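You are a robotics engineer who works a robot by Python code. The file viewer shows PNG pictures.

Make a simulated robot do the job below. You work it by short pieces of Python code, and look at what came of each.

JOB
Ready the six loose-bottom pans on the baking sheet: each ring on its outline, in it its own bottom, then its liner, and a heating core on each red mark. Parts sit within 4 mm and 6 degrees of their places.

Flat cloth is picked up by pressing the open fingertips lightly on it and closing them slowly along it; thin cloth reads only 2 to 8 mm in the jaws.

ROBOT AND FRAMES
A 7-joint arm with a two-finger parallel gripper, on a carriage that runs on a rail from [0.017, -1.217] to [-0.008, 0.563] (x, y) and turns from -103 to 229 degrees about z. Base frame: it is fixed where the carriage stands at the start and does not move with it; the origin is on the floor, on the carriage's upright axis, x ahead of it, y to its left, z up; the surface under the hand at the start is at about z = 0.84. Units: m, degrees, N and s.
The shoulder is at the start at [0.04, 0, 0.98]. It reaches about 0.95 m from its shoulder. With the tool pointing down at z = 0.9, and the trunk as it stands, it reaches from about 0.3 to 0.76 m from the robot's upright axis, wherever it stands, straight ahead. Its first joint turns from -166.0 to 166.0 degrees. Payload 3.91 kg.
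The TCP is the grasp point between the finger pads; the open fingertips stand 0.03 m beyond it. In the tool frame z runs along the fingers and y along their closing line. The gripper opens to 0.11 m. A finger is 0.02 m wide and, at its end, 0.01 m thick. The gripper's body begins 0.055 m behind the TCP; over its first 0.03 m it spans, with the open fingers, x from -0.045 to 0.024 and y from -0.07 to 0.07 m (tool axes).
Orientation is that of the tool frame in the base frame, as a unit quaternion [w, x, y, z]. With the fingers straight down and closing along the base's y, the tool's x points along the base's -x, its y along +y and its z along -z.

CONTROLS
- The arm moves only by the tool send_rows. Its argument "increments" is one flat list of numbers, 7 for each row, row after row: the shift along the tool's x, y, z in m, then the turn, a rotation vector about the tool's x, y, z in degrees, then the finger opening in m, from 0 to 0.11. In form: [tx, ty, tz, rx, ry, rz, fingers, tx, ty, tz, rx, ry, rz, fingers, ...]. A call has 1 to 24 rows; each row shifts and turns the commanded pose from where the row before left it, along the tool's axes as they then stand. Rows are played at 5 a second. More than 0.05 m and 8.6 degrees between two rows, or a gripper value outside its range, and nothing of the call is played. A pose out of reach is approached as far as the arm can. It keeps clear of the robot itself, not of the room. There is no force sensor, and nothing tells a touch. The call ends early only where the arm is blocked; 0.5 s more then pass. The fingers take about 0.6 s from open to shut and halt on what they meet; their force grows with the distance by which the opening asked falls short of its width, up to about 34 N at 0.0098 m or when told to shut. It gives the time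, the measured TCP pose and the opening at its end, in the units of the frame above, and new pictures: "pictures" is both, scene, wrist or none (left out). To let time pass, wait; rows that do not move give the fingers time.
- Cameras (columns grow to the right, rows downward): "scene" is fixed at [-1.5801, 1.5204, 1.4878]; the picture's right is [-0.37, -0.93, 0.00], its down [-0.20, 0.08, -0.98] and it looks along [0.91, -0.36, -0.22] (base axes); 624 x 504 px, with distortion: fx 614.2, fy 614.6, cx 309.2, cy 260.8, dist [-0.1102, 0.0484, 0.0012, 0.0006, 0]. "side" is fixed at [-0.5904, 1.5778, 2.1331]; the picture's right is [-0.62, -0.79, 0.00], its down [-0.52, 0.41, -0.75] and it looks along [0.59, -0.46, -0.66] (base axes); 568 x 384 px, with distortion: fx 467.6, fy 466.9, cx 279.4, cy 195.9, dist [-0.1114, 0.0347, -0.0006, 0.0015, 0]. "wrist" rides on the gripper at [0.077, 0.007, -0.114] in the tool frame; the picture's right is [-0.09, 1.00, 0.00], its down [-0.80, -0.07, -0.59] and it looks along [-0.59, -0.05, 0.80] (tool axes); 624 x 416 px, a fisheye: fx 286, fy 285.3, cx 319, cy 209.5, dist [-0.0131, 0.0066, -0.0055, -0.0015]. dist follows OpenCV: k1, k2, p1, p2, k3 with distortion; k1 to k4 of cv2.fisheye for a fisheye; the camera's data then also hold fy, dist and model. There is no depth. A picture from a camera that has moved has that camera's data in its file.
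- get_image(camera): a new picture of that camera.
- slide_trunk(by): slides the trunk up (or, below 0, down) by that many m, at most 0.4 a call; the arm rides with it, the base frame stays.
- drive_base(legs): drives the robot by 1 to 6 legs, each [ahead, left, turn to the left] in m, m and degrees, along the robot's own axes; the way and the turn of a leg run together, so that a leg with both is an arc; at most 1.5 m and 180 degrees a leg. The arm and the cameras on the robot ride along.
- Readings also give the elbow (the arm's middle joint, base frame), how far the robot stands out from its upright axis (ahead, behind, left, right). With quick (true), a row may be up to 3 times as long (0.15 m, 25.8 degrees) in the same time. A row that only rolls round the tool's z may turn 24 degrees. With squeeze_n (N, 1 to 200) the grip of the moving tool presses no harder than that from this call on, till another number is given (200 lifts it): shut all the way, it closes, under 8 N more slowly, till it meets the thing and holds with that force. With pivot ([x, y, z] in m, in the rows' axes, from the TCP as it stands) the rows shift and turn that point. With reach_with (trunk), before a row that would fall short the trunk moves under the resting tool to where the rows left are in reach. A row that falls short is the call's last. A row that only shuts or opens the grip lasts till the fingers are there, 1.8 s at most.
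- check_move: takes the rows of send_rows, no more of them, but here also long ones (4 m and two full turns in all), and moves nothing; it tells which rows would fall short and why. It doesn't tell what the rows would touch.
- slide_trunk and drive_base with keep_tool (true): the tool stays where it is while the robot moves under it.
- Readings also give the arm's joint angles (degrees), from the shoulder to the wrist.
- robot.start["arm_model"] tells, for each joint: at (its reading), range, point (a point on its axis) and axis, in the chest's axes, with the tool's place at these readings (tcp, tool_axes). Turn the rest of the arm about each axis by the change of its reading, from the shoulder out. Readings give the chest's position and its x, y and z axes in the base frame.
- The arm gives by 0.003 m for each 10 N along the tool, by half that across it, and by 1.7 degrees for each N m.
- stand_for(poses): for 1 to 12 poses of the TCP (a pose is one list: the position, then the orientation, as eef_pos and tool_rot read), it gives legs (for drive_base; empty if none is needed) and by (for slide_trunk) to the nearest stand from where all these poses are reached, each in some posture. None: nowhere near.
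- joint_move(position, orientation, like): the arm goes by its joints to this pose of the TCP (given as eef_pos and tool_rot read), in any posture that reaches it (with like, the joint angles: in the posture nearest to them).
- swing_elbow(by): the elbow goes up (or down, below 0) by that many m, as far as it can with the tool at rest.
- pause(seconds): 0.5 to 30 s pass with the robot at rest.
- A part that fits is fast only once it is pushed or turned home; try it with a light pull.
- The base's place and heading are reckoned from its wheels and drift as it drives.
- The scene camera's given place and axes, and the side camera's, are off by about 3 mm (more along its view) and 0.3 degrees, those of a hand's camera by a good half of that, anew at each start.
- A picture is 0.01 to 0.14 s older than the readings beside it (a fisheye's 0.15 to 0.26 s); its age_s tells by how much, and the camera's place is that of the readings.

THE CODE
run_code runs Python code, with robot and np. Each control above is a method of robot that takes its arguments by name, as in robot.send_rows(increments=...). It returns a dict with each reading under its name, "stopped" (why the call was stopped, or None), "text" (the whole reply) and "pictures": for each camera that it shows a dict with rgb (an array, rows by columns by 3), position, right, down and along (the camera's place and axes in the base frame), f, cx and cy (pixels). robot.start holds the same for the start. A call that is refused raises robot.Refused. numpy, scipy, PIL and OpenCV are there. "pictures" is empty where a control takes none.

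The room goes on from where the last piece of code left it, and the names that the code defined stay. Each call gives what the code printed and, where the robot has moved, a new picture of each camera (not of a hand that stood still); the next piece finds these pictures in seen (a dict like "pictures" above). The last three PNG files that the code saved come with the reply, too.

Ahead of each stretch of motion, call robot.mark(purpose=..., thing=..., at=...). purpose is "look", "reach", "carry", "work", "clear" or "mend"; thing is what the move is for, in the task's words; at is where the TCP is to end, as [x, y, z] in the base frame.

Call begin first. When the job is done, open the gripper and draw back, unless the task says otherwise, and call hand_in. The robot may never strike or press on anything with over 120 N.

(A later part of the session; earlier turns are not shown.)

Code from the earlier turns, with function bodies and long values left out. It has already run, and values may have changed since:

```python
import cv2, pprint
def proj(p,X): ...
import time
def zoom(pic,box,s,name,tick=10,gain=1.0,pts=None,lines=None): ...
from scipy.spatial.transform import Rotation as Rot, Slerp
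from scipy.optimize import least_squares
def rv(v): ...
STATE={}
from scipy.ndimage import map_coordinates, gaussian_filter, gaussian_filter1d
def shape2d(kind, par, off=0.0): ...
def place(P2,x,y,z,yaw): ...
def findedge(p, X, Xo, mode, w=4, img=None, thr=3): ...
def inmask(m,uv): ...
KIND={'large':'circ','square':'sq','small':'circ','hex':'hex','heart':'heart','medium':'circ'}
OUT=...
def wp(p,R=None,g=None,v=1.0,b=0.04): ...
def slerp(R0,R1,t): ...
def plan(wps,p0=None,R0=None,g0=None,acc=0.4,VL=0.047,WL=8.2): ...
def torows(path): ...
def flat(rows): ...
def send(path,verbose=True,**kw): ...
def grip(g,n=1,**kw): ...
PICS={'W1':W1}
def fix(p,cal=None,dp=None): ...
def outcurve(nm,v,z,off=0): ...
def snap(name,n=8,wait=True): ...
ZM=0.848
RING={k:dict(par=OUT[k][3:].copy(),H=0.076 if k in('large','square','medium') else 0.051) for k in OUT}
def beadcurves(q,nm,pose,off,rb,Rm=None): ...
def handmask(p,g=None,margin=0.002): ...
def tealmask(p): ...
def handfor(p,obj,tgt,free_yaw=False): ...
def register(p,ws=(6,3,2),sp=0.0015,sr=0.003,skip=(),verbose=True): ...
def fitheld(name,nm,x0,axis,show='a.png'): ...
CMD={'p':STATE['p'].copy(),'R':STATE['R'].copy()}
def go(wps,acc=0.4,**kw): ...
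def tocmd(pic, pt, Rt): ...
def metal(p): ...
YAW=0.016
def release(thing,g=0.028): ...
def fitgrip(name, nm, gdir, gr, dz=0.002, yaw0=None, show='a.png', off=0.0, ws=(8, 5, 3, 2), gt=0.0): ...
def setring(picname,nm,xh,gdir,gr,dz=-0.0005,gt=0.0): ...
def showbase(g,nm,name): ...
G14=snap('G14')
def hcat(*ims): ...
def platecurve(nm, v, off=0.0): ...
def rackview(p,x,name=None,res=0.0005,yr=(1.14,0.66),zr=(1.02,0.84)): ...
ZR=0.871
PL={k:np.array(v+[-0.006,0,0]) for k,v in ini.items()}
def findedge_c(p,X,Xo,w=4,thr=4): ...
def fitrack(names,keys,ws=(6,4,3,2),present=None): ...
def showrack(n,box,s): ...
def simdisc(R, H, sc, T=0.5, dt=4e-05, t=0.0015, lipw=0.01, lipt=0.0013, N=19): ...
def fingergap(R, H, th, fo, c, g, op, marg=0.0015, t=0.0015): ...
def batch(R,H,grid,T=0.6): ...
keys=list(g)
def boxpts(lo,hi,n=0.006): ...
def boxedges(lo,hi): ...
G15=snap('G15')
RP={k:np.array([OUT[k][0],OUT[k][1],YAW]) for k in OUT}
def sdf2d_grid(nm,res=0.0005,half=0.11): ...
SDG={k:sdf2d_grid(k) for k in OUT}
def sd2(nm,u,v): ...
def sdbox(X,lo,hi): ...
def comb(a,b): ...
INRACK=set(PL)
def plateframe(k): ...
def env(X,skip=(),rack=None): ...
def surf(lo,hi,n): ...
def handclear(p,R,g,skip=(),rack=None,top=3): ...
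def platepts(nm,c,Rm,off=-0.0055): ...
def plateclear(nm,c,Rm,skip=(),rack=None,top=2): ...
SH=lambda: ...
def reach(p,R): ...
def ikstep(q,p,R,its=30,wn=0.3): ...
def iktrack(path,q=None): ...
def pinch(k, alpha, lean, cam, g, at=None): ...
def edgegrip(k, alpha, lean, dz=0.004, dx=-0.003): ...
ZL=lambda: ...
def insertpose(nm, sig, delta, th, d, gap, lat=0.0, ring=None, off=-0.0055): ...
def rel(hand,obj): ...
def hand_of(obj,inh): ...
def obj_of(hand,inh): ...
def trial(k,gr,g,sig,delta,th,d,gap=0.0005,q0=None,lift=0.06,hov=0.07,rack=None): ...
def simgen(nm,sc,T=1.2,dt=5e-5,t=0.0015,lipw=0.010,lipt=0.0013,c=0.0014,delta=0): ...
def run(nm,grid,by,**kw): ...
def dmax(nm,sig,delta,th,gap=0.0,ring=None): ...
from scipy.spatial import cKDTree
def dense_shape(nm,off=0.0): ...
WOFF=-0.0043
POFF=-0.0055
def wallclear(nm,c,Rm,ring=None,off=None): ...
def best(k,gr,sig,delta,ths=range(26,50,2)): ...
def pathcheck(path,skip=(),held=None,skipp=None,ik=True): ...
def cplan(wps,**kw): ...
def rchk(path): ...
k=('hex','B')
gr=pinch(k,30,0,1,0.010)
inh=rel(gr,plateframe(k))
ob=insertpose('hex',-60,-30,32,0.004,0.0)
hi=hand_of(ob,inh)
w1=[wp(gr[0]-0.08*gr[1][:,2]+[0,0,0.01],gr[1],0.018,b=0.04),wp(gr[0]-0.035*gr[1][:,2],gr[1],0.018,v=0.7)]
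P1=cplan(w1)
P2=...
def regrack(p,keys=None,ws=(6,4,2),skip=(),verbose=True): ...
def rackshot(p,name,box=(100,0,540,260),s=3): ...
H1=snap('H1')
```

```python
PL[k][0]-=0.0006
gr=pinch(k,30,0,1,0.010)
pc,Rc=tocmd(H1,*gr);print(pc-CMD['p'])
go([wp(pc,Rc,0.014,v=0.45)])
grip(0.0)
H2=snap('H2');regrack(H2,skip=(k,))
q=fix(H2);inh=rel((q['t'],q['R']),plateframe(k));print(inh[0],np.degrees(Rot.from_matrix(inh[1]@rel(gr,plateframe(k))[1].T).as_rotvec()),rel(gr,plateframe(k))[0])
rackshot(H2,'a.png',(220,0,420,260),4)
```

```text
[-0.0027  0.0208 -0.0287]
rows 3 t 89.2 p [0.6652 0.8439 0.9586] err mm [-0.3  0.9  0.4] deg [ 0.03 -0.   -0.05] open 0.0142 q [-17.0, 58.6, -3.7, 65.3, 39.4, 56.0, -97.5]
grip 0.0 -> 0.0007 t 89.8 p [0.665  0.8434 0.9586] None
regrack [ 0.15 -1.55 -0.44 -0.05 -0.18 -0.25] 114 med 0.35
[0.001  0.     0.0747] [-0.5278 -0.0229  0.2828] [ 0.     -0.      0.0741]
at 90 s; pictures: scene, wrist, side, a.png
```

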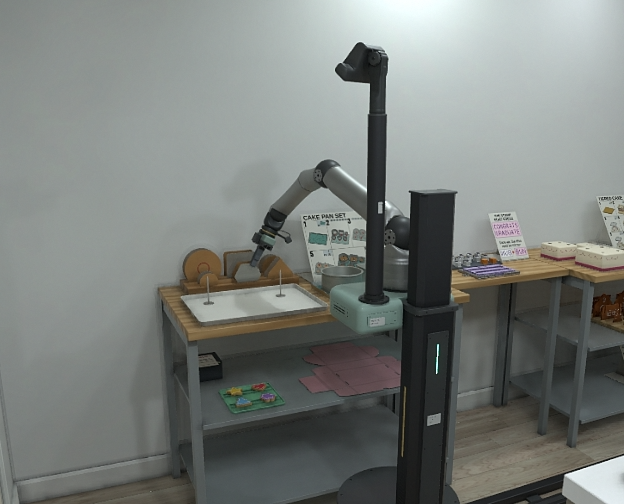

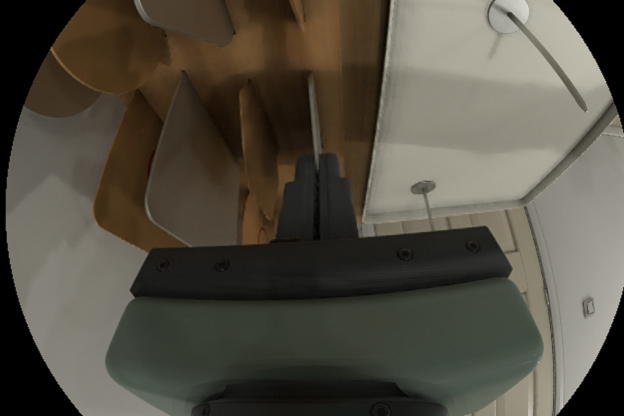

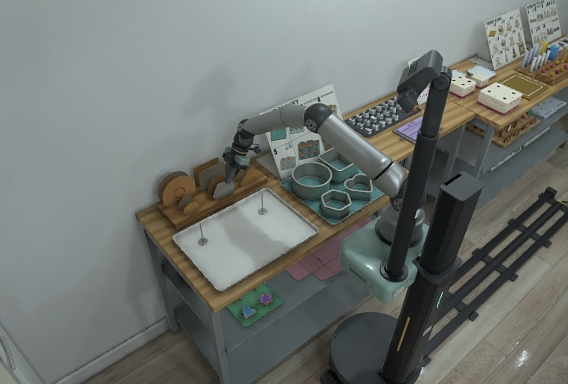

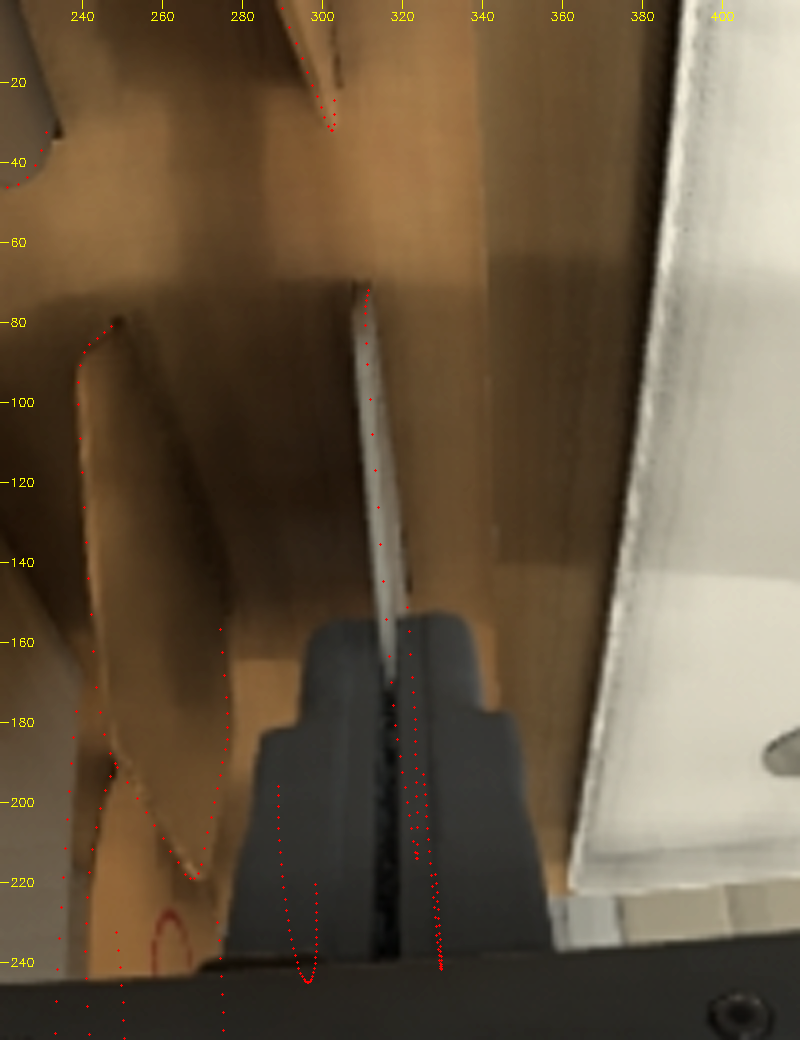

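```python
def inhand(k,pic,nominal):
    # in-plane place from the registered picture; the plate lies along the pads
    q=fix(pic);a=rel((q['t'],q['R']),plateframe(k));n=rel(nominal,plateframe(k));sp=Rot.from_matrix(a[1]@n[1].T).as_rotvec()[1]
    return np.array([a[0][0],0,a[0][2]]),rv(np.array([0,sp,0]))@n[1]
inh=inhand(k,H2,gr);INRACK.discard(k)
ob=insertpose('hex',-60,-30,32,0.002,0.0);hi=hand_of(ob,inh)
up=plateframe(k)[1]@[-1,0,0];p=CMD['p'];R=CMD['R']
w=[wp(p+up*0.04,R,0,v=0.5,b=0.005),wp(p+up*0.12,slerp(R,hi[1],0.08),0,b=0.05),wp(hi[0]+[0,0.01,0.12],hi[1],0,b=0.05),wp(hi[0]+[0,0,0.065],hi[1],0,v=0.7)]
P=cplan(w);pathcheck(P,held=('hex',inh),skipp=('rack',));print(rchk(P))
robot.mark(purpose='carry',thing='hexagon bottom',at=list(hi[0]))
go(w)
H3=snap('H3');register(H3)
def heldshot(p,nm,inh,name,box=(160,0,480,260),s=4,ring=True):
    q=fix(p);c,Rm=obj_of((q['t'],q['R']),inh);P2,_=shape2d(KIND[nm],RING[nm]['par'],POFF);X=c+np.c_[P2,np.zeros(len(P2))]@Rm.T
    if ring:
        x,y,a=RP[nm];o,i,_,_=beadcurves(q,nm,np.array([x,y,ZM+RING[nm]['H'],a]),0.0005,0.0033);X=np.vstack([X,o,i])
    zoom(q,box,s,name,tick=20,gain=1.3,pts=proj(q,X))
heldshot(H3,'hex',inh,'a.png')
```

```text
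rows 19 max reach 0.694 min 0.391 hand [(('hex', 'L'), 30.2, 0, 'finger'), ('card', 53.2, 0, 'body'), (('square', 'B'), 54.3, 0, 'body'), ('ring hex', 60.5, 18, 'finger')] plate [('corea', 6.2, 7), ('ring hex', 17.8, 18), ('table', 20.9, 0), ('ring large', 25.7, 18)]
every row is in reach
rows 19 t 94.6 p [0.3513 0.6121 0.9771] err mm [ 1.6 -3.   1. ] deg [-0.16  0.25 -0.02] open 0.0007 q [-48.9, 37.8, -16.1, 128.4, -42.4, 60.8, -110.7]
reg [ 1.03 -0.1  -1.62  0.07 -0.03  0.08] [('square', 6), ('heart', 14), ('medium', 10)] med 0.10400000000000001
at 95 s; pictures: scene, wrist, side, a.png
```

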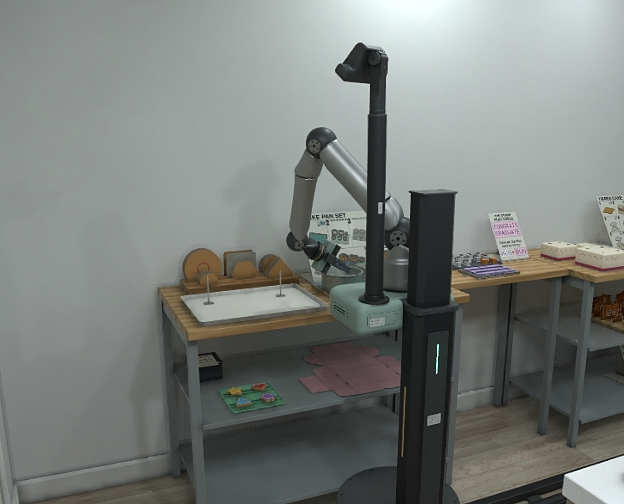

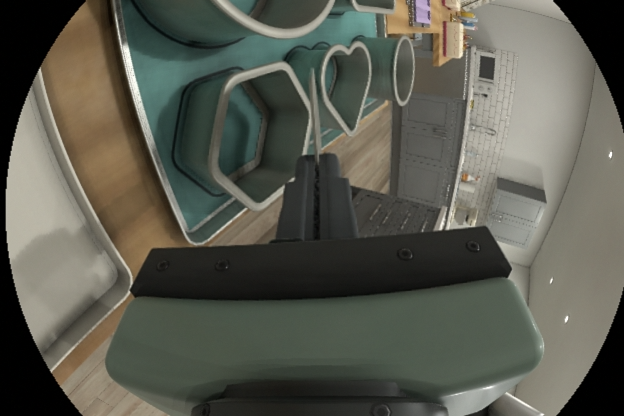

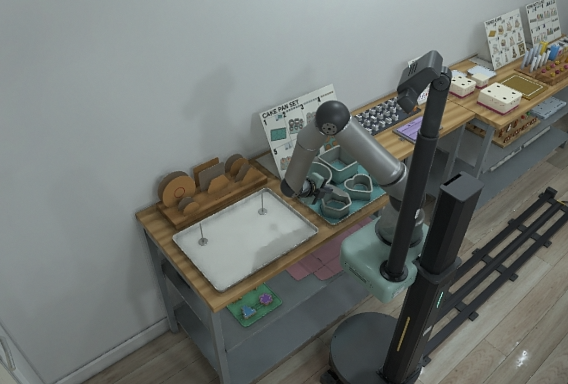

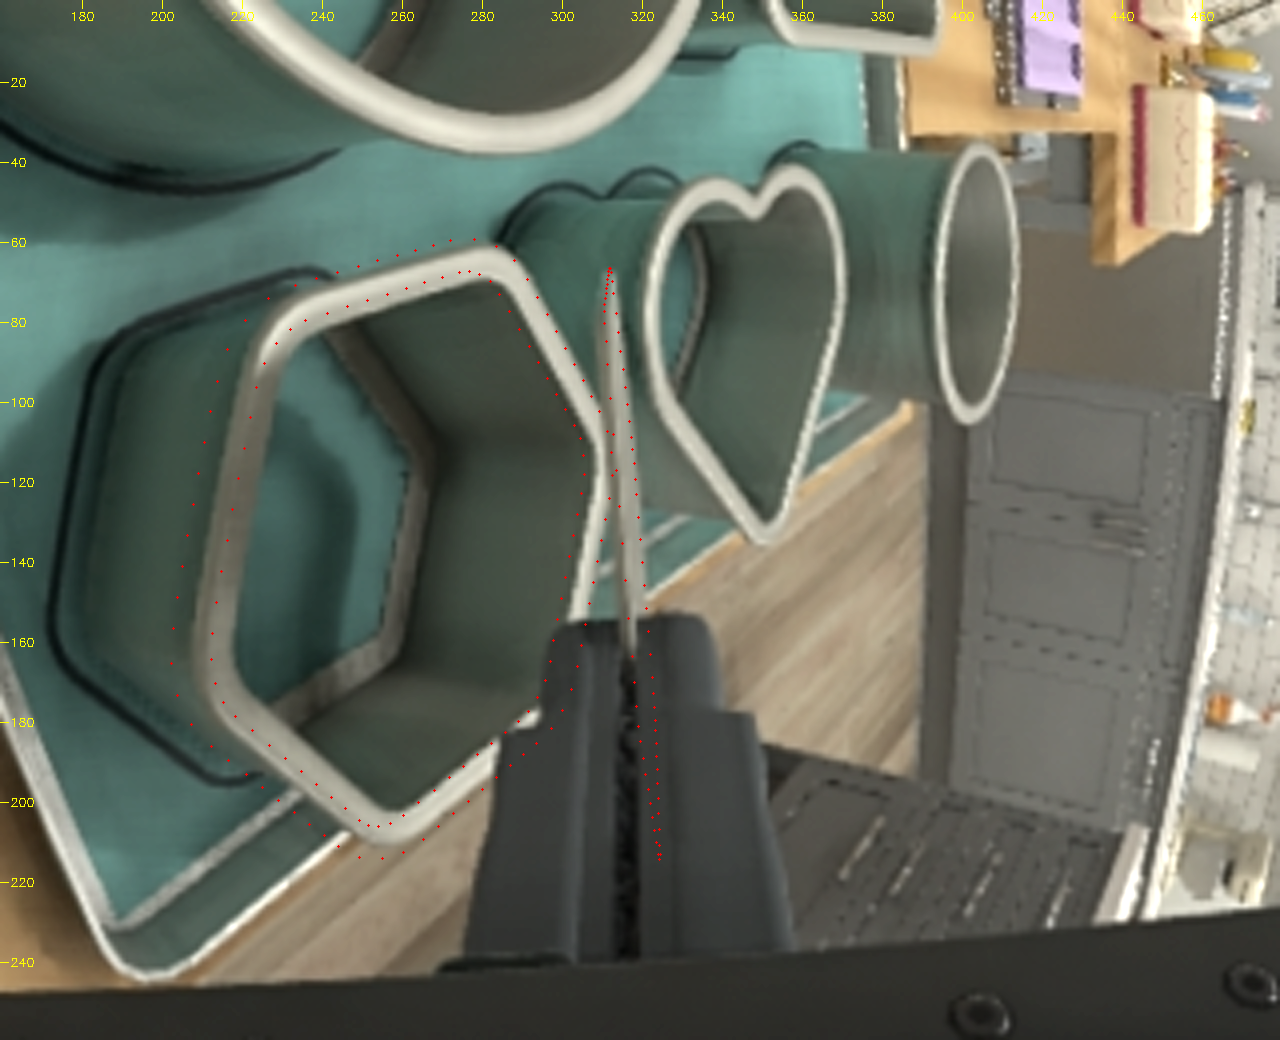

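```python
LIPOFF=-0.0138
def regall(p,free=(),ws=(8,5,3,2),sp=0.0015,sr=0.003,extra_mask=None,verbose=True,rings=None):
    # camera pose from outlines and ring rims; rings named in free get their own x,y(,yaw)
    metal(p);M=handmask(p);tm=tealmask(p)
    if extra_mask is not None: M=M&extra_mask
    free=list(free);x=np.r_[np.zeros(6),np.zeros(3*len(OUT))];keys=list(OUT)
    SG=np.r_[[sp]*3,[sr]*3,np.concatenate([[0.01,0.01,0.05 if KIND[k]!='circ' else 1e-4] if k in free else [0.0006,0.0006,0.004] for k in keys])]
    pose=lambda x,j:np.array([RP[keys[j]][0]+x[6+3*j],RP[keys[j]][1]+x[7+3*j],ZM+RING[keys[j]]['H'],RP[keys[j]][2]+x[8+3*j]])
    C={k:outcurve(k,OUT[k],ZM) for k in keys}
    for w in ws:
        q=fix(p,None,x[:6]);obs=[];m=M.copy();mo=M.copy();oo=[]
        for j in np.argsort([np.linalg.norm(pose(x,j)[:3]-q['position']) for j in range(6)]):
            k=keys[j];o,i,c,mm=beadcurves(q,k,pose(x,j),0.0005,0.0033)
            if ((c-q['position'])@q['along']).min()<0.0: continue
            if rings is None or k in rings:
                for jj,cv_ in enumerate((o,i)):
                    e,n,ok,b=findedge(q,cv_,cv_+mm*0.001,('down','up')[jj],w,img=q['met'],thr=5);ok&=inmask(m,e)
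                    if ok.sum()>4: obs.append((j,jj,e,n,ok))
            pz=pose(x,j);b_=place(shape2d(KIND[k],RING[k]['par'],-0.003)[0],pz[0],pz[1],ZM,pz[3]);mk=np.zeros(m.shape,np.uint8)
            cv2.fillConvexPoly(mk,cv2.convexHull(np.round(proj(q,np.vstack([o,b_]))).astype(np.int32)),1);m&=mk==0;mo&=mk==0
        for k in keys:
            if ((C[k]-q['position'])@q['along']).min()<0.0: continue
            e,n,ok,b=findedge(q,C[k],outcurve(k,OUT[k],ZM,0.001),'dark',min(w,5),thr=8);ok&=inmask(mo,proj(q,C[k]))
            if ok.sum()>3: oo.append((k,e,n,ok))
        def res(x):
            q=fix(p,None,x[:6]);B={j:beadcurves(q,keys[j],pose(x,j),0.0005,0.0033) for j in set(a[0] for a in obs)}
            r=np.concatenate([((proj(q,B[j][jj])-e)*n).sum(1)[ok]/0.9 for j,jj,e,n,ok in obs]+[((proj(q,C[k])-e)*n).sum(1)[ok]/0.35 for k,e,n,ok in oo])
            return np.r_[np.sign(r)*np.sqrt(np.log1p(r*r)),x/SG]
        s=least_squares(res,x,x_scale=SG,max_nfev=10);x=s.x
    p['dp']=x[:6].copy();out={k:pose(x,j)[[0,1,3]] for j,k in enumerate(keys)};p['rings']=out
    if verbose:
        print('cam',np.round(np.r_[x[:3]*1e3,np.degrees(x[3:6])],2),'outl',[(k,int(ok.sum())) for k,e,n,ok in oo])
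        for j,k in enumerate(keys):
            n=sum(ok.sum() for jj,_,e,nn,ok in obs if jj==j)
            if n: print('  ',k,'off outline mm',((out[k][:2]-OUT[k][:2])*1e3).round(1),'yaw %.1f'%np.degrees(out[k][2]-YAW),'n',n)
    return out
def allshot(p,name,box=(100,0,500,260),s=3):
    q=fix(p);X=[]
    for k,v in p['rings'].items():
        o,i,_,_=beadcurves(q,k,np.array([v[0],v[1],ZM+RING[k]['H'],v[2]]),0.0005,0.0033);X+=[o,i,outcurve(k,OUT[k],ZM)]
    return zoom(q,box,s,name,tick=20,gain=1.3,pts=proj(q,np.vstack(X)))
regall(G15,free=list(OUT));allshot(G15,'a.png',(80,0,480,260))
regall(H3,free=list(OUT));allshot(H3,'b.png',(140,0,440,260),4)
```

```text
cam [-2.34  0.04  2.56 -0.13 -0.    0.17] outl [('large', 6), ('square', 23), ('small', 24), ('hex', 21), ('medium', 23)]
   large off outline mm [1.  3.1] yaw 0.0 n 12
   square off outline mm [1.5 0.5] yaw 0.8 n 97
   small off outline mm [ 2.5 -1.7] yaw 0.0 n 130
   hex off outline mm [-1.1  0.1] yaw 0.0 n 84
   heart off outline mm [-3.3 -0.7] yaw 0.3 n 130
   medium off outline mm [-0.  -3.7] yaw 0.0 n 98
cam [1.73 1.52 0.12 0.04 0.19 0.08] outl [('large', 16), ('square', 6), ('hex', 38), ('heart', 18), ('medium', 10)]
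   large off outline mm [ 2.  -0.9] yaw 0.0 n 35
   square off outline mm [ 1.9 -3.1] yaw 0.5 n 35
   hex off outline mm [-1.9 -4.9] yaw -0.6 n 107
   heart off outline mm [-3.6 -6.3] yaw 0.6 n 133
   medium off outline mm [ 0.  -7.4] yaw 0.0 n 144
at 95 s; pictures: a.png, b.png
```

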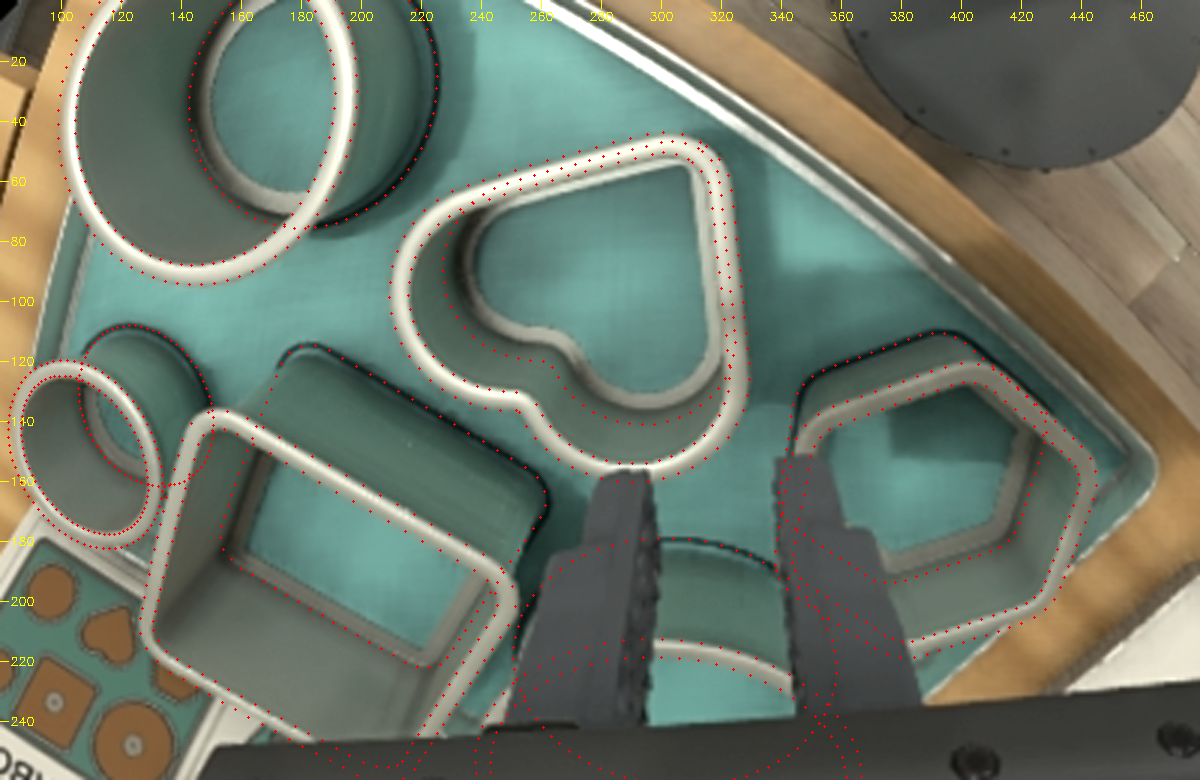

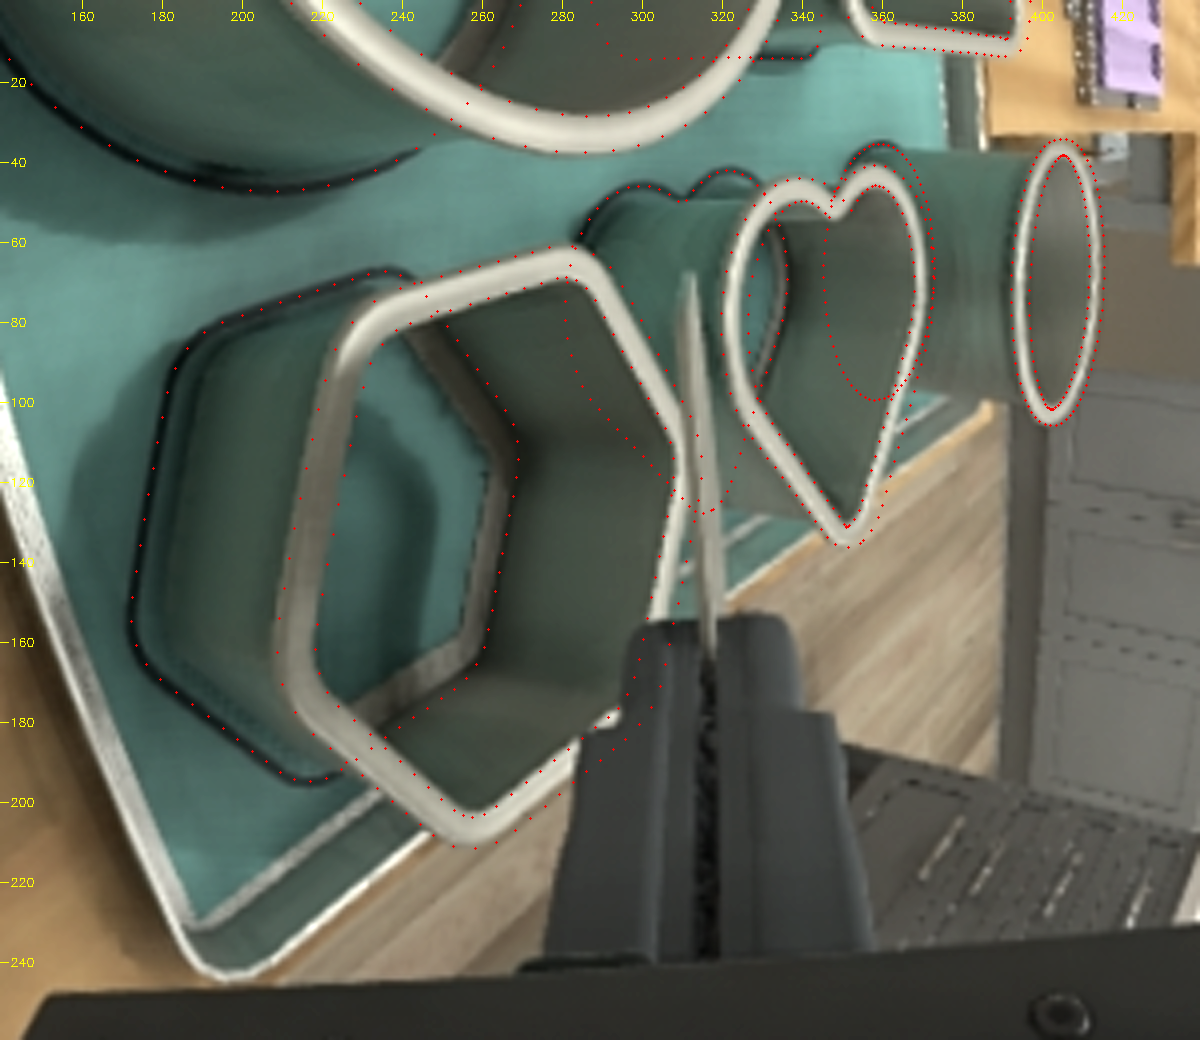

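```python
BEAD=dict(off=0.0005,rh=0.0033,rv=0.0033,lip=-0.0138,lipH=-0.0105)
def ringcurves(q,k,pose,H,B):
    P2,N2=shape2d(KIND[k],RING[k]['par'],B['off']);Rm=rv(np.array([0,0,pose[2]]));c0=np.array([pose[0],pose[1],ZM+H])
    X=np.c_[P2,np.zeros(len(P2))]@Rm.T+c0;N=np.c_[N2,np.zeros(len(P2))]@Rm.T;T=np.cross([0,0,1],N)
    m=np.cross(X-q['position'],T);m/=np.linalg.norm(m,axis=1)[:,None];m*=np.sign((m*N).sum(1))[:,None]
    rr=np.hypot((m*N).sum(1)*B['rh'],m[:,2]*B['rv'])[:,None]
    l=place(shape2d(KIND[k],RING[k]['par'],B['lipH'] if k=='heart' else B['lip'])[0],pose[0],pose[1],ZM+0.0007,pose[2])
    return X+m*rr,X-m*rr,l,m
def tealimg(p):
    if 'ti' not in p: im=p['rgb'].astype(np.float32);p['ti']=gaussian_filter((im[...,1]-im[...,0])/(im[...,1]+10)*150,0.7)
    return p['ti']
def ringobs(q,M,poses,Hs,B,w,lip=True):
    m=M.copy();mo=M.copy();obs=[];oo=[]
    for k in sorted(poses,key=lambda k:np.linalg.norm(np.r_[poses[k][:2],ZM+Hs[k]]-q['position'])):
        o,i,l,mm=ringcurves(q,k,poses[k],Hs[k],B)
        if ((o-q['position'])@q['along']).min()<0.0: continue
        mi=np.zeros(m.shape,np.uint8);cv2.fillPoly(mi,[np.round(proj(q,i)).astype(np.int32)],1);mi=cv2.erode(mi,np.ones((7,7),np.uint8))>0
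        good=np.ones(len(o),bool)
        if k=='heart': P2=shape2d('heart',RING[k]['par'])[0];good=(P2[:,0]<0)|(abs(P2[:,1])>0.012)
        for j,cv_ in enumerate((o,i,l)):
            if j==2:
                if not lip or k in FILLED: continue
                e,n,ok,b=findedge(q,cv_,cv_+mm*0.001,'down',w,img=q['ti'],thr=4);ok&=inmask(mi,e)
            else: e,n,ok,b=findedge(q,cv_,cv_+mm*0.001,('down','up')[j],w,img=q['met'],thr=5)
            ok&=inmask(m,e)&good
            if ok.sum()>4: obs.append((k,j,e,n,ok))
        b_=place(shape2d(KIND[k],RING[k]['par'],-0.003)[0],poses[k][0],poses[k][1],ZM,poses[k][2]);mk=np.zeros(m.shape,np.uint8)
        cv2.fillConvexPoly(mk,cv2.convexHull(np.round(proj(q,np.vstack([o,b_]))).astype(np.int32)),1);m&=mk==0;mo&=mk==0
    for k in OUT:
        C=outcurve(k,OUT[k],ZM)
        if ((C-q['position'])@q['along']).min()<0.0: continue
        e,n,ok,b=findedge(q,C,outcurve(k,OUT[k],ZM,0.001),'dark',min(w,4),thr=8);ok&=inmask(mo,proj(q,C))
        if ok.sum()>3: oo.append((C,e,n,ok))
    return obs,oo
FILLED=set()
rob=lambda r:np.sign(r)*np.sqrt(np.log1p(r*r))
def jointrings(spec,ws=(6,4,2)):
    keys=list(OUT);names=list(spec);bk=list(BEAD)
    for n in names: metal(PICS[n]);tealimg(PICS[n])
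    Ms={n:handmask(PICS[n]) for n in names};tall=('large','square','medium')
    x=np.r_[np.concatenate([RP[k] for k in keys]),RING['hex']['H'],RING['large']['H'],[BEAD[b] for b in bk],np.concatenate([PICS[n].get('dp',np.zeros(6)) for n in names])];o=20+len(bk)
    x0=x.copy();x0[o:]=0;SG=np.r_[np.concatenate([[0.005,0.005,0.03 if KIND[k]!='circ' else 1e-4] for k in keys]),0.005,0.005,[0.002]*len(bk),np.tile([0.0012]*3+[0.002]*3,len(names))]
    un=lambda x:({k:x[3*j:3*j+3] for j,k in enumerate(keys)},{k:x[19] if k in tall else x[18] for k in keys},dict(zip(bk,x[20:o])))
    for w in ws:
        P_,Hs,B=un(x);O=[ringobs(fix(PICS[n],None,x[o+6*i:o+6*i+6]),Ms[n],{k:P_[k] for k in spec[n]},Hs,B,w) for i,n in enumerate(names)]
        def res(x):
            P_,Hs,B=un(x);r=[]
            for i,n in enumerate(names):
                q=fix(PICS[n],None,x[o+6*i:o+6*i+6]);C={k:ringcurves(q,k,P_[k],Hs[k],B) for k in set(a[0] for a in O[i][0])}
                r+=[((proj(q,C[k][j])-e)*nn).sum(1)[ok]/0.7 for k,j,e,nn,ok in O[i][0]]+[((proj(q,C_)-e)*nn).sum(1)[ok]/0.35 for C_,e,nn,ok in O[i][1]]
            return np.r_[rob(np.concatenate(r)),(x-x0)/SG]
        s=least_squares(res,x,x_scale=SG,max_nfev=7);x=s.x
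    P_,Hs,B=un(x);print('H',x[18:20],B,'med',np.median(abs(s.fun)))
    for k in keys: print(k,((P_[k][:2]-OUT[k][:2])*1e3).round(1),'yaw %.1f'%np.degrees(P_[k][2]-YAW))
    for i,n in enumerate(names): PICS[n]['dp']=x[o+6*i:o+6*i+6].copy();print(n,np.round(np.r_[PICS[n]['dp'][:3]*1e3,np.degrees(PICS[n]['dp'][3:])],2))
    return P_,Hs,B
for k_ in RING: RING[k_]['H']+=0.0015
t0=time.time()
A4=['large','square','small','medium']
P_,Hs,B=jointrings({'G15':keys if False else list(OUT),'H3':list(OUT),'G12s':A4+['hex'],'G14s':list(OUT),'G10s':A4,'G8':['large','square','small'],'G3':['large']});print(time.time()-t0)
```

```text
H [0.0498 0.0748] {'off': np.float64(-0.0008343545373587942), 'rh': np.float64(0.003526204374025578), 'rv': np.float64(0.0011999158829557848), 'lip': np.float64(-0.014792523757764643), 'lipH': np.float64(-0.012120826324352798)} med 0.3430612449558476
large [0.4 0.1] yaw 0.0
square [-0.5 -0.1] yaw 0.5
small [-0.7  0.6] yaw 0.0
hex [-0.5 -2.7] yaw -0.3
heart [-2.1 -1.2] yaw 0.3
medium [ 0.6 -1.2] yaw 0.0
G15 [ 0.12 -0.66 -0.78 -0.06  0.08  0.06]
H3 [ 1.52  1.1  -0.67  0.07  0.11  0.03]
G12s [ 1.44 -0.4  -0.29 -0.3  -0.01 -0.14]
G14s [ 0.   -0.64 -0.14 -0.23  0.01  0.06]
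G10s [ 1.45 -0.33 -1.37 -0.14 -0.33 -0.02]
G8 [ 0.07 -0.02 -0.21  0.   -0.08  0.03]
G3 [-0.4  -0.27 -3.03 -0.43  0.24 -0.11]
65.33359003067017
at 95 s; pictures: none, as the robot has not moved
```

```python
BEAD.update({k_:float(v) for k_,v in B.items()})
for k_ in RING: RING[k_]['H']=float(Hs[k_])
def regall(p,free=(),ws=(6,4,2),sp=0.0015,sr=0.002,mask=None,verbose=True,update=False):
    metal(p);tealimg(p);M=handmask(p)
    if mask is not None: M=M&mask
    keys=list(OUT);Hs={k:RING[k]['H'] for k in keys};x=np.zeros(6+18)
    SG=np.r_[[sp]*3,[sr]*3,np.concatenate([[0.008,0.008,0.05 if KIND[k]!='circ' else 1e-4] if k in free else [0.0005,0.0005,0.004] for k in keys])]
    un=lambda x:{k:RP[k]+x[6+3*j:9+3*j] for j,k in enumerate(keys)}
    for w in ws:
        obs,oo=ringobs(fix(p,None,x[:6]),M,un(x),Hs,BEAD,w)
        def res(x):
            q=fix(p,None,x[:6]);P_=un(x);C={k:ringcurves(q,k,P_[k],Hs[k],BEAD) for k in set(a[0] for a in obs)}
            return np.r_[rob(np.concatenate([((proj(q,C[k][j])-e)*nn).sum(1)[ok]/0.7 for k,j,e,nn,ok in obs]+[((proj(q,C_)-e)*nn).sum(1)[ok]/0.35 for C_,e,nn,ok in oo])),x/SG]
        s=least_squares(res,x,x_scale=SG,max_nfev=10);x=s.x
    p['dp']=x[:6].copy();out=un(x);p['rings']=out
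    if verbose:
        print('cam',np.round(np.r_[x[:3]*1e3,np.degrees(x[3:6])],2),'outline pts',sum(ok.sum() for C_,e,n,ok in oo),'med',np.median(abs(s.fun)).round(2))
        print('  ',[(k,*((out[k][:2]-OUT[k][:2])*1e3).round(1).tolist(),round(float(np.degrees(out[k][2]-YAW)),1)) for k in keys if sum(a[4].sum() for a in obs if a[0]==k)>25])
    return out
def allshot(p,name,box=(100,0,500,260),s=3,extra=None):
    q=fix(p);X=[] if extra is None else [extra]
    for k,v in p['rings'].items():
        o,i,l,_=ringcurves(q,k,v,RING[k]['H'],BEAD);X+=[o,i]
    return zoom(q,box,s,name,tick=20,gain=1.3,pts=proj(q,np.vstack(X)))
for k_ in OUT: RP[k_]=P_[k_].copy()
regall(G15,free=list(OUT));regall(G14s,free=list(OUT));regall(G12s,free=list(OUT));o=regall(H3,free=list(OUT))
def heldpts(p,nm,inh):
    q=fix(p);c,Rm=obj_of((q['t'],q['R']),inh);P2,_=shape2d(KIND[nm],RING[nm]['par'],POFF);return c+np.c_[P2,np.zeros(len(P2))]@Rm.T
allshot(H3,'a.png',(160,40,400,230),5,heldpts(H3,'hex',inh));
```

```text
cam [-0.02 -0.39 -0.36 -0.11  0.11  0.05] outline pts 90 med 0.25
   [('square', -0.4, -0.1, 0.7), ('small', -0.6, 0.1, 0.0), ('hex', -0.6, -2.4, -0.3), ('heart', -2.0, -0.9, -0.4), ('medium', 0.7, -1.6, 0.0)]
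Traceback (most recent call last):
  File "code60", line 27, in <module>
    regall(G15,free=list(OUT));regall(G14s,free=list(OUT));regall(G12s,free=list(OUT));o=regall(H3,free=list(OUT))
                                      ^^^^
NameError: name 'G14s' is not defined
at 95 s; pictures: none, as the robot has not moved
```

```python
regall(PICS['G14s'],free=list(OUT));regall(G14,free=list(OUT));regall(PICS['G12s'],free=list(OUT));o=regall(H3,free=list(OUT))
def heldpts(p,nm,inh):
    q=fix(p);c,Rm=obj_of((q['t'],q['R']),inh);P2,_=shape2d(KIND[nm],RING[nm]['par'],POFF);return c+np.c_[P2,np.zeros(len(P2))]@Rm.T
allshot(H3,'a.png',(160,40,400,230),5,heldpts(H3,'hex',inh));
```

```text
cam [ 0.1  -1.09 -0.32 -0.12 -0.03  0.13] outline pts 64 med 0.28
   [('square', -1.2, 0.0, 0.4), ('small', -1.6, 1.4, 0.0), ('heart', -2.0, -1.7, 0.8), ('medium', 0.6, -1.2, 0.0)]
cam [-0.31 -1.18 -0.14 -0.05 -0.12  0.1 ] outline pts 84 med 0.26
   [('square', -0.5, -0.4, 0.5), ('small', -0.8, 0.6, 0.0), ('hex', -1.1, -2.4, 0.8), ('medium', 0.8, -1.6, 0.0)]
cam [ 1.29  0.09 -0.62 -0.34 -0.09 -0.17] outline pts 41 med 0.32
   [('square', -1.2, -0.1, 0.5), ('hex', -0.5, -2.5, -0.2)]
cam [ 1.66  1.2  -0.31  0.07  0.17  0.07] outline pts 84 med 0.22
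   [('large', 0.5, -0.1, 0.0), ('square', 0.3, -1.0, 0.5), ('hex', -0.6, -3.0, -0.2), ('heart', -2.1, -1.9, 0.3), ('medium', 0.7, -2.4, 0.0)]
at 95 s; pictures: a.png
```

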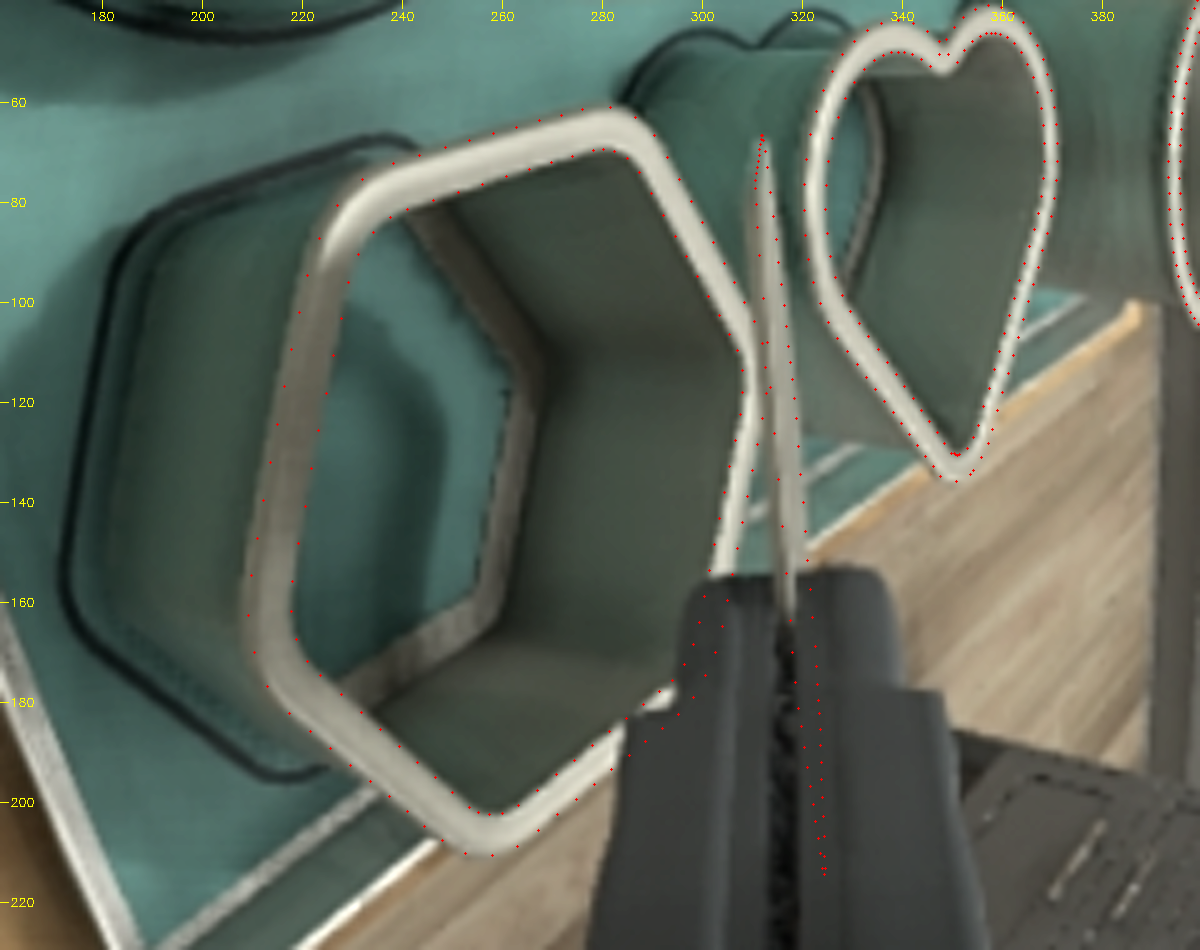

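```python
def torows(path):
    rows=[];last=path[0]['g'];gs=[w['g'] for w in path]
    for i,(a,b) in enumerate(zip(path[:-1],path[1:])):
        j=i+1
        while j+1<len(gs) and abs(gs[j+1]-gs[j])>1e-6 and (gs[j+1]-gs[j])*(gs[j]-last)>=0: j+=1
        g=b['g']
        if abs(gs[j]-g)<0.0035: g=gs[j]
        if abs(g-last)>=0.0035 or g==gs[j]: last=g
        rows.append(list(a['R'].T@(b['p']-a['p']))+list(np.degrees(Rot.from_matrix(a['R'].T@b['R']).as_rotvec()))+[float(np.clip(last,0,0.11))])
    return rows
ring=o['hex']
ob=insertpose('hex',-60,-30,33,0.0035,0.0008,ring=ring);hi=hand_of(ob,inh)
print(wallclear('hex',*ob,ring=ring),handclear(*hi,0.002))
pc,Rc=tocmd(H3,*hi);print(pc-CMD['p'])
dn=np.array([ob[1][0,2],ob[1][1,2],0]);dn/=np.linalg.norm(dn)
go([wp(pc+[0,0,0.046]-dn*0.002,Rc,0,v=0.35,b=0.004),wp(pc+[0,0,0.012]-dn*0.001,Rc,0,v=0.3,b=0.004),wp(pc,Rc,0,v=0.15)])
H4=snap('H4');o4=regall(H4,free=['hex'])
def seat(p,nm,inh,ring):
    q=fix(p);c,Rm=obj_of((q['t'],q['R']),inh);X=heldpts(p,nm,inh);dn=np.array([Rm[0,2],Rm[1,2],0]);dn/=np.linalg.norm(dn);ax=np.cross([0,0,1],dn);v=c-np.r_[ring[:2],0]
    print('tilt %.1f'%np.degrees(np.arccos(Rm[2,2])),'d %.1f lat %.1f'%(v@dn*1e3,v@ax*1e3),'gap %.1f'%((X[:,2].min()-0.0008-ZL())*1e3),'wall,low',wallclear(nm,c,Rm,ring=ring))
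seat(H4,'hex',inh,o4['hex'])
allshot(H4,'a.png',(200,20,440,240),5,heldpts(H4,'hex',inh));
```

```text
(1.13, 6.3) [(2.8, 'ring hex', 'finger'), (37.1, 'sheet', 'finger'), (37.4, 'tray', 'body')]
[-0.0035 -0.0043 -0.0626]
rows 6 t 96.6 p [0.3476 0.6111 0.9122] err mm [ 1.   1.  -1.6] deg [0.08 0.16 0.  ] open 0.0007 q [-48.9, 47.5, -15.7, 127.0, -42.8, 53.2, -105.2]
cam [ 2.17  2.78 -1.55  0.19  0.05 -0.01] outline pts 75 med 0.31
   [('hex', -0.7, -3.2, 0.2), ('heart', -2.3, -1.7, 0.2), ('medium', 0.6, -1.5, -0.0)]
tilt 33.0 d 1.1 lat -0.2 gap -0.1 wall,low (0.92, 8.7)
at 97 s; pictures: scene, wrist, side, a.png
```

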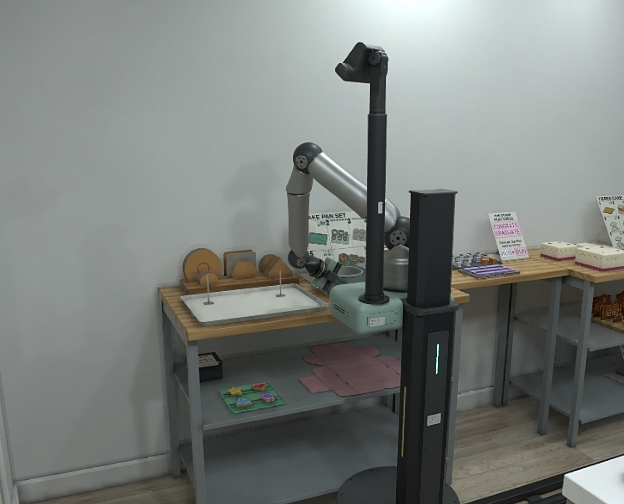

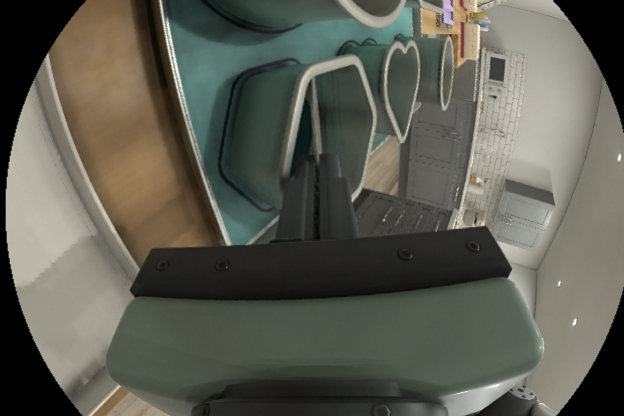

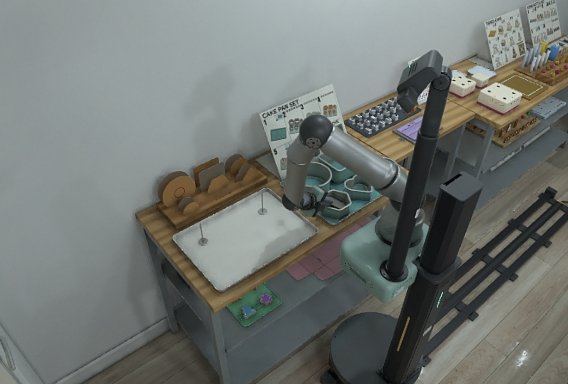

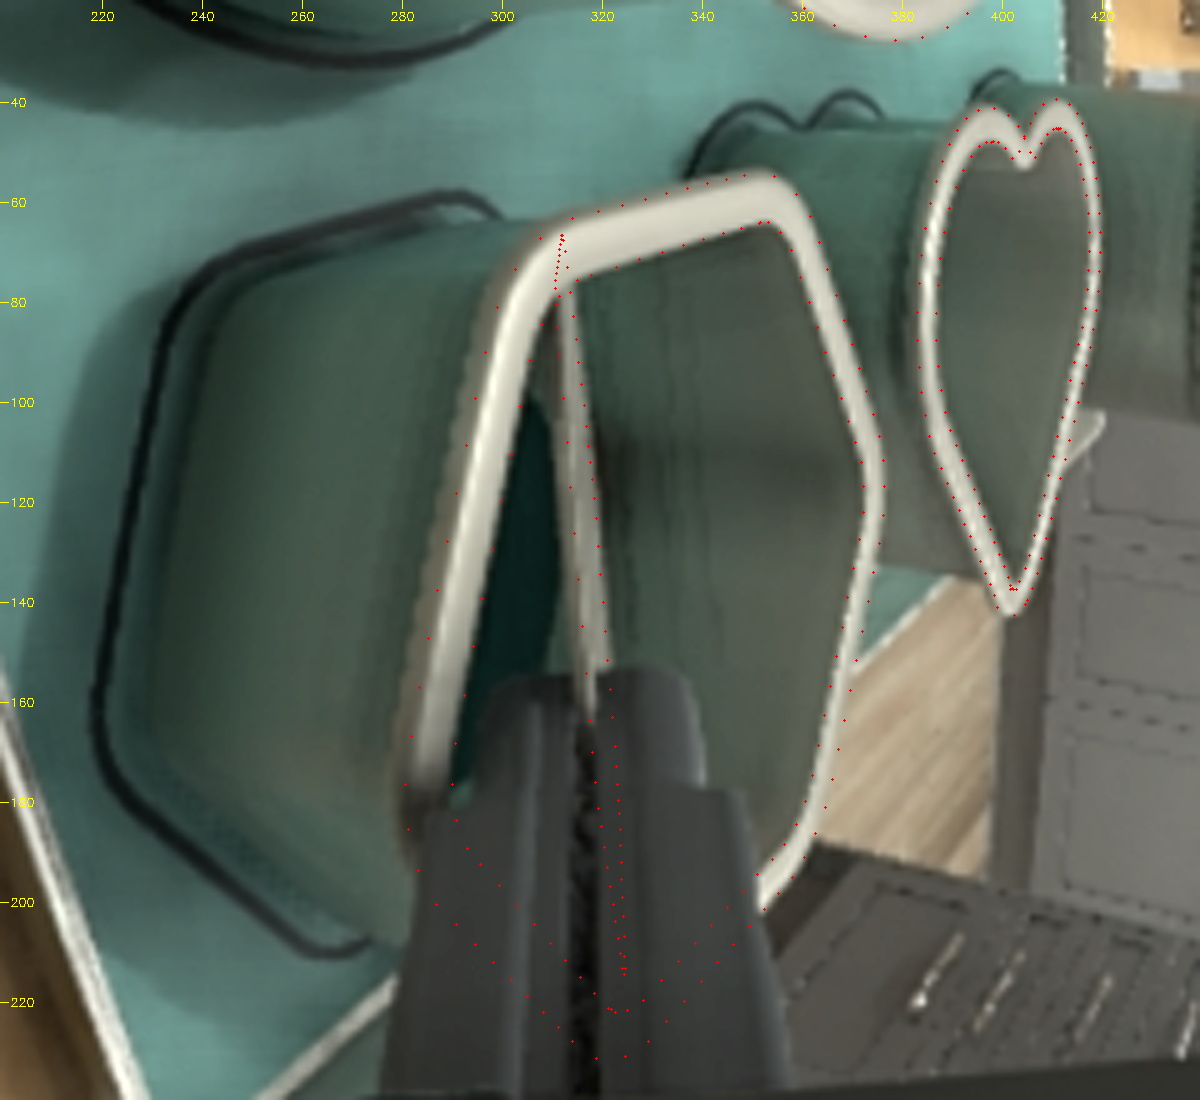

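```python
def retreat(nm,inh,thing,pitch=28,back=0.05,g1=0.007,g2=0.013,gdepth=None):
    p,R=CMD['p'].copy(),CMD['R'].copy();c,Rm=obj_of((p,R),inh);P2,_=shape2d(KIND[nm],RING[nm]['par'],POFF);X=c+np.c_[P2,np.zeros(len(P2))]@Rm.T
    L=(X-p)@R;m=abs(L[:,0])<0.012;piv=X[m][L[m,2].argmin()] if m.any() else p+R@[0,0,0.022]
    n=Rm[:,2];dn=np.array([n[0],n[1],0]);dn/=np.linalg.norm(dn);ax=np.cross([0,0,1],dn)
    def pose(a,b): D=rv(ax*np.radians(a));Rr=D@R;return piv+D@(p-piv)-Rr[:,2]*b+n*0.0015,Rr
    robot.mark(purpose='clear',thing=thing,at=list(pose(pitch+5,back)[0]))
    path=[dict(p=p,R=R,g=0.0)]
    for a,b,g in((3,0,g1),(10,0,g1),(18,0.001,g2),(pitch-2,0.006,g2),(pitch+2,0.02,g2),(pitch+4,back*0.8,g2),(pitch+5,back,g2)):
        pp,RR=pose(a,b);path.append(dict(p=pp,R=RR,g=g))
    return path
def sendpath(path,**kw):
    r=send(path,**kw)
    if r['stopped']: CMD['p']=STATE['p'].copy();CMD['R']=STATE['R'].copy()
    else: CMD['p']=STATE['cp']+0.25*(STATE['p']-STATE['cp']);CMD['R']=slerp(STATE['cR'],STATE['R'],0.25)
    return r
go([wp(CMD['p']+dn*0.0035+[0,0,0.0005],CMD['R'],0,v=0.15)])
H5=snap('H5');o5=regall(H5,free=['hex']);seat(H5,'hex',inh,o5['hex'])
P=retreat('hex',inh,'hexagon bottom');print([handclear(w['p'],w['R'],w['g'],top=1) for w in P])
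```

```text
rows 1 t 97.6 p [0.3457 0.6081 0.9139] err mm [-1.2  1.3  0. ] deg [0.06 0.08 0.16] open 0.0007 q [-48.7, 47.3, -15.9, 127.4, -43.2, 52.8, -105.1]
cam [ 0.69  0.74 -1.64  0.14  0.02  0.06] outline pts 75 med 0.31
   [('hex', -0.7, -3.2, -0.0), ('heart', -2.4, -1.7, 0.2), ('medium', 0.6, -1.5, -0.0)]
tilt 33.0 d 4.4 lat -0.5 gap 0.9 wall,low (0.53, 5.4)
[[(4.3, 'ring hex', 'finger')], [(2.6, 'ring hex', 'finger')], [(2.8, 'ring hex', 'finger')], [(0.4, 'ring hex', 'finger')], [(-0.2, 'ring hex', 'finger')], [(13.2, 'ring hex', 'finger')], [(32.1, 'ring hex', 'finger')], [(42.1, 'ring hex', 'finger')]]
at 98 s; pictures: scene, wrist, side
```

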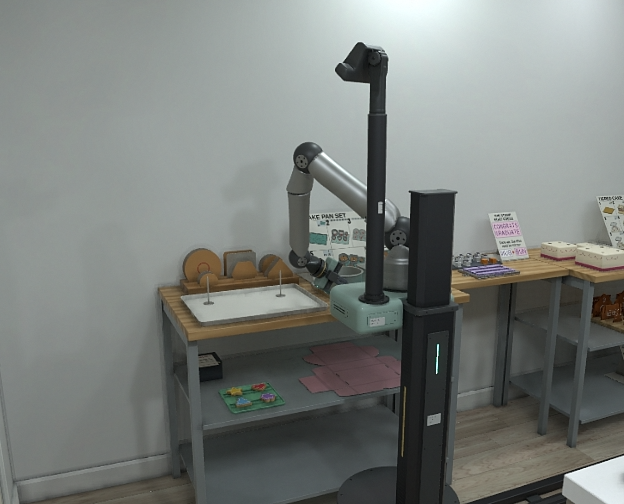

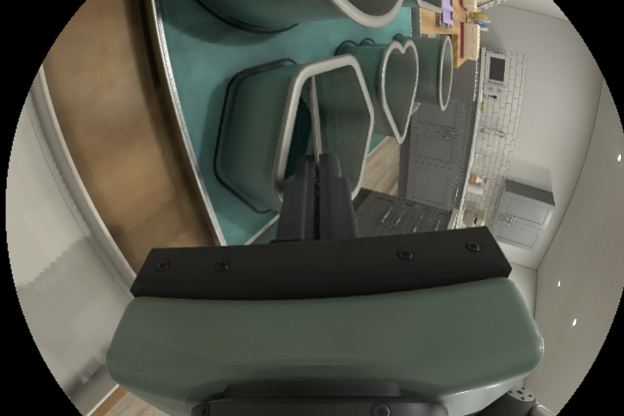

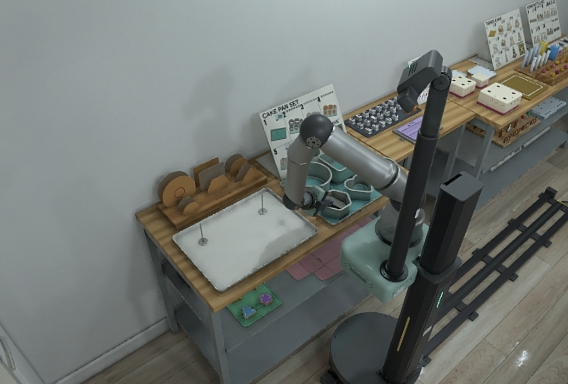

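```python
P=retreat('hex',inh,'hexagon bottom',pitch=26,g2=0.012)
sendpath(P)
FILLED.add('hex')
H6=snap('H6');o6=regall(H6,free=['hex'])
zoom(H6,(180,20,440,240),4,'a.png',tick=20,gain=1.4);
```

```text
rows 7 t 100.0 p [0.3464 0.6218 0.9684] err mm [0.2 1.6 1.1] deg [ 0.05 -0.29  0.04] open 0.0115 q [-31.7, 23.0, -7.8, 136.6, -36.2, 36.9, -123.4]
cam [ 3.   -0.13 -0.38  0.16  0.08 -0.02] outline pts 89 med 0.22
   [('large', 0.5, 0.1, 0.0), ('square', 0.1, -0.1, 0.5), ('hex', -0.8, -2.8, -0.3), ('heart', -2.1, -1.6, 0.2), ('medium', 0.8, -1.9, -0.0)]
at 100 s; pictures: scene, wrist, side, a.png
```

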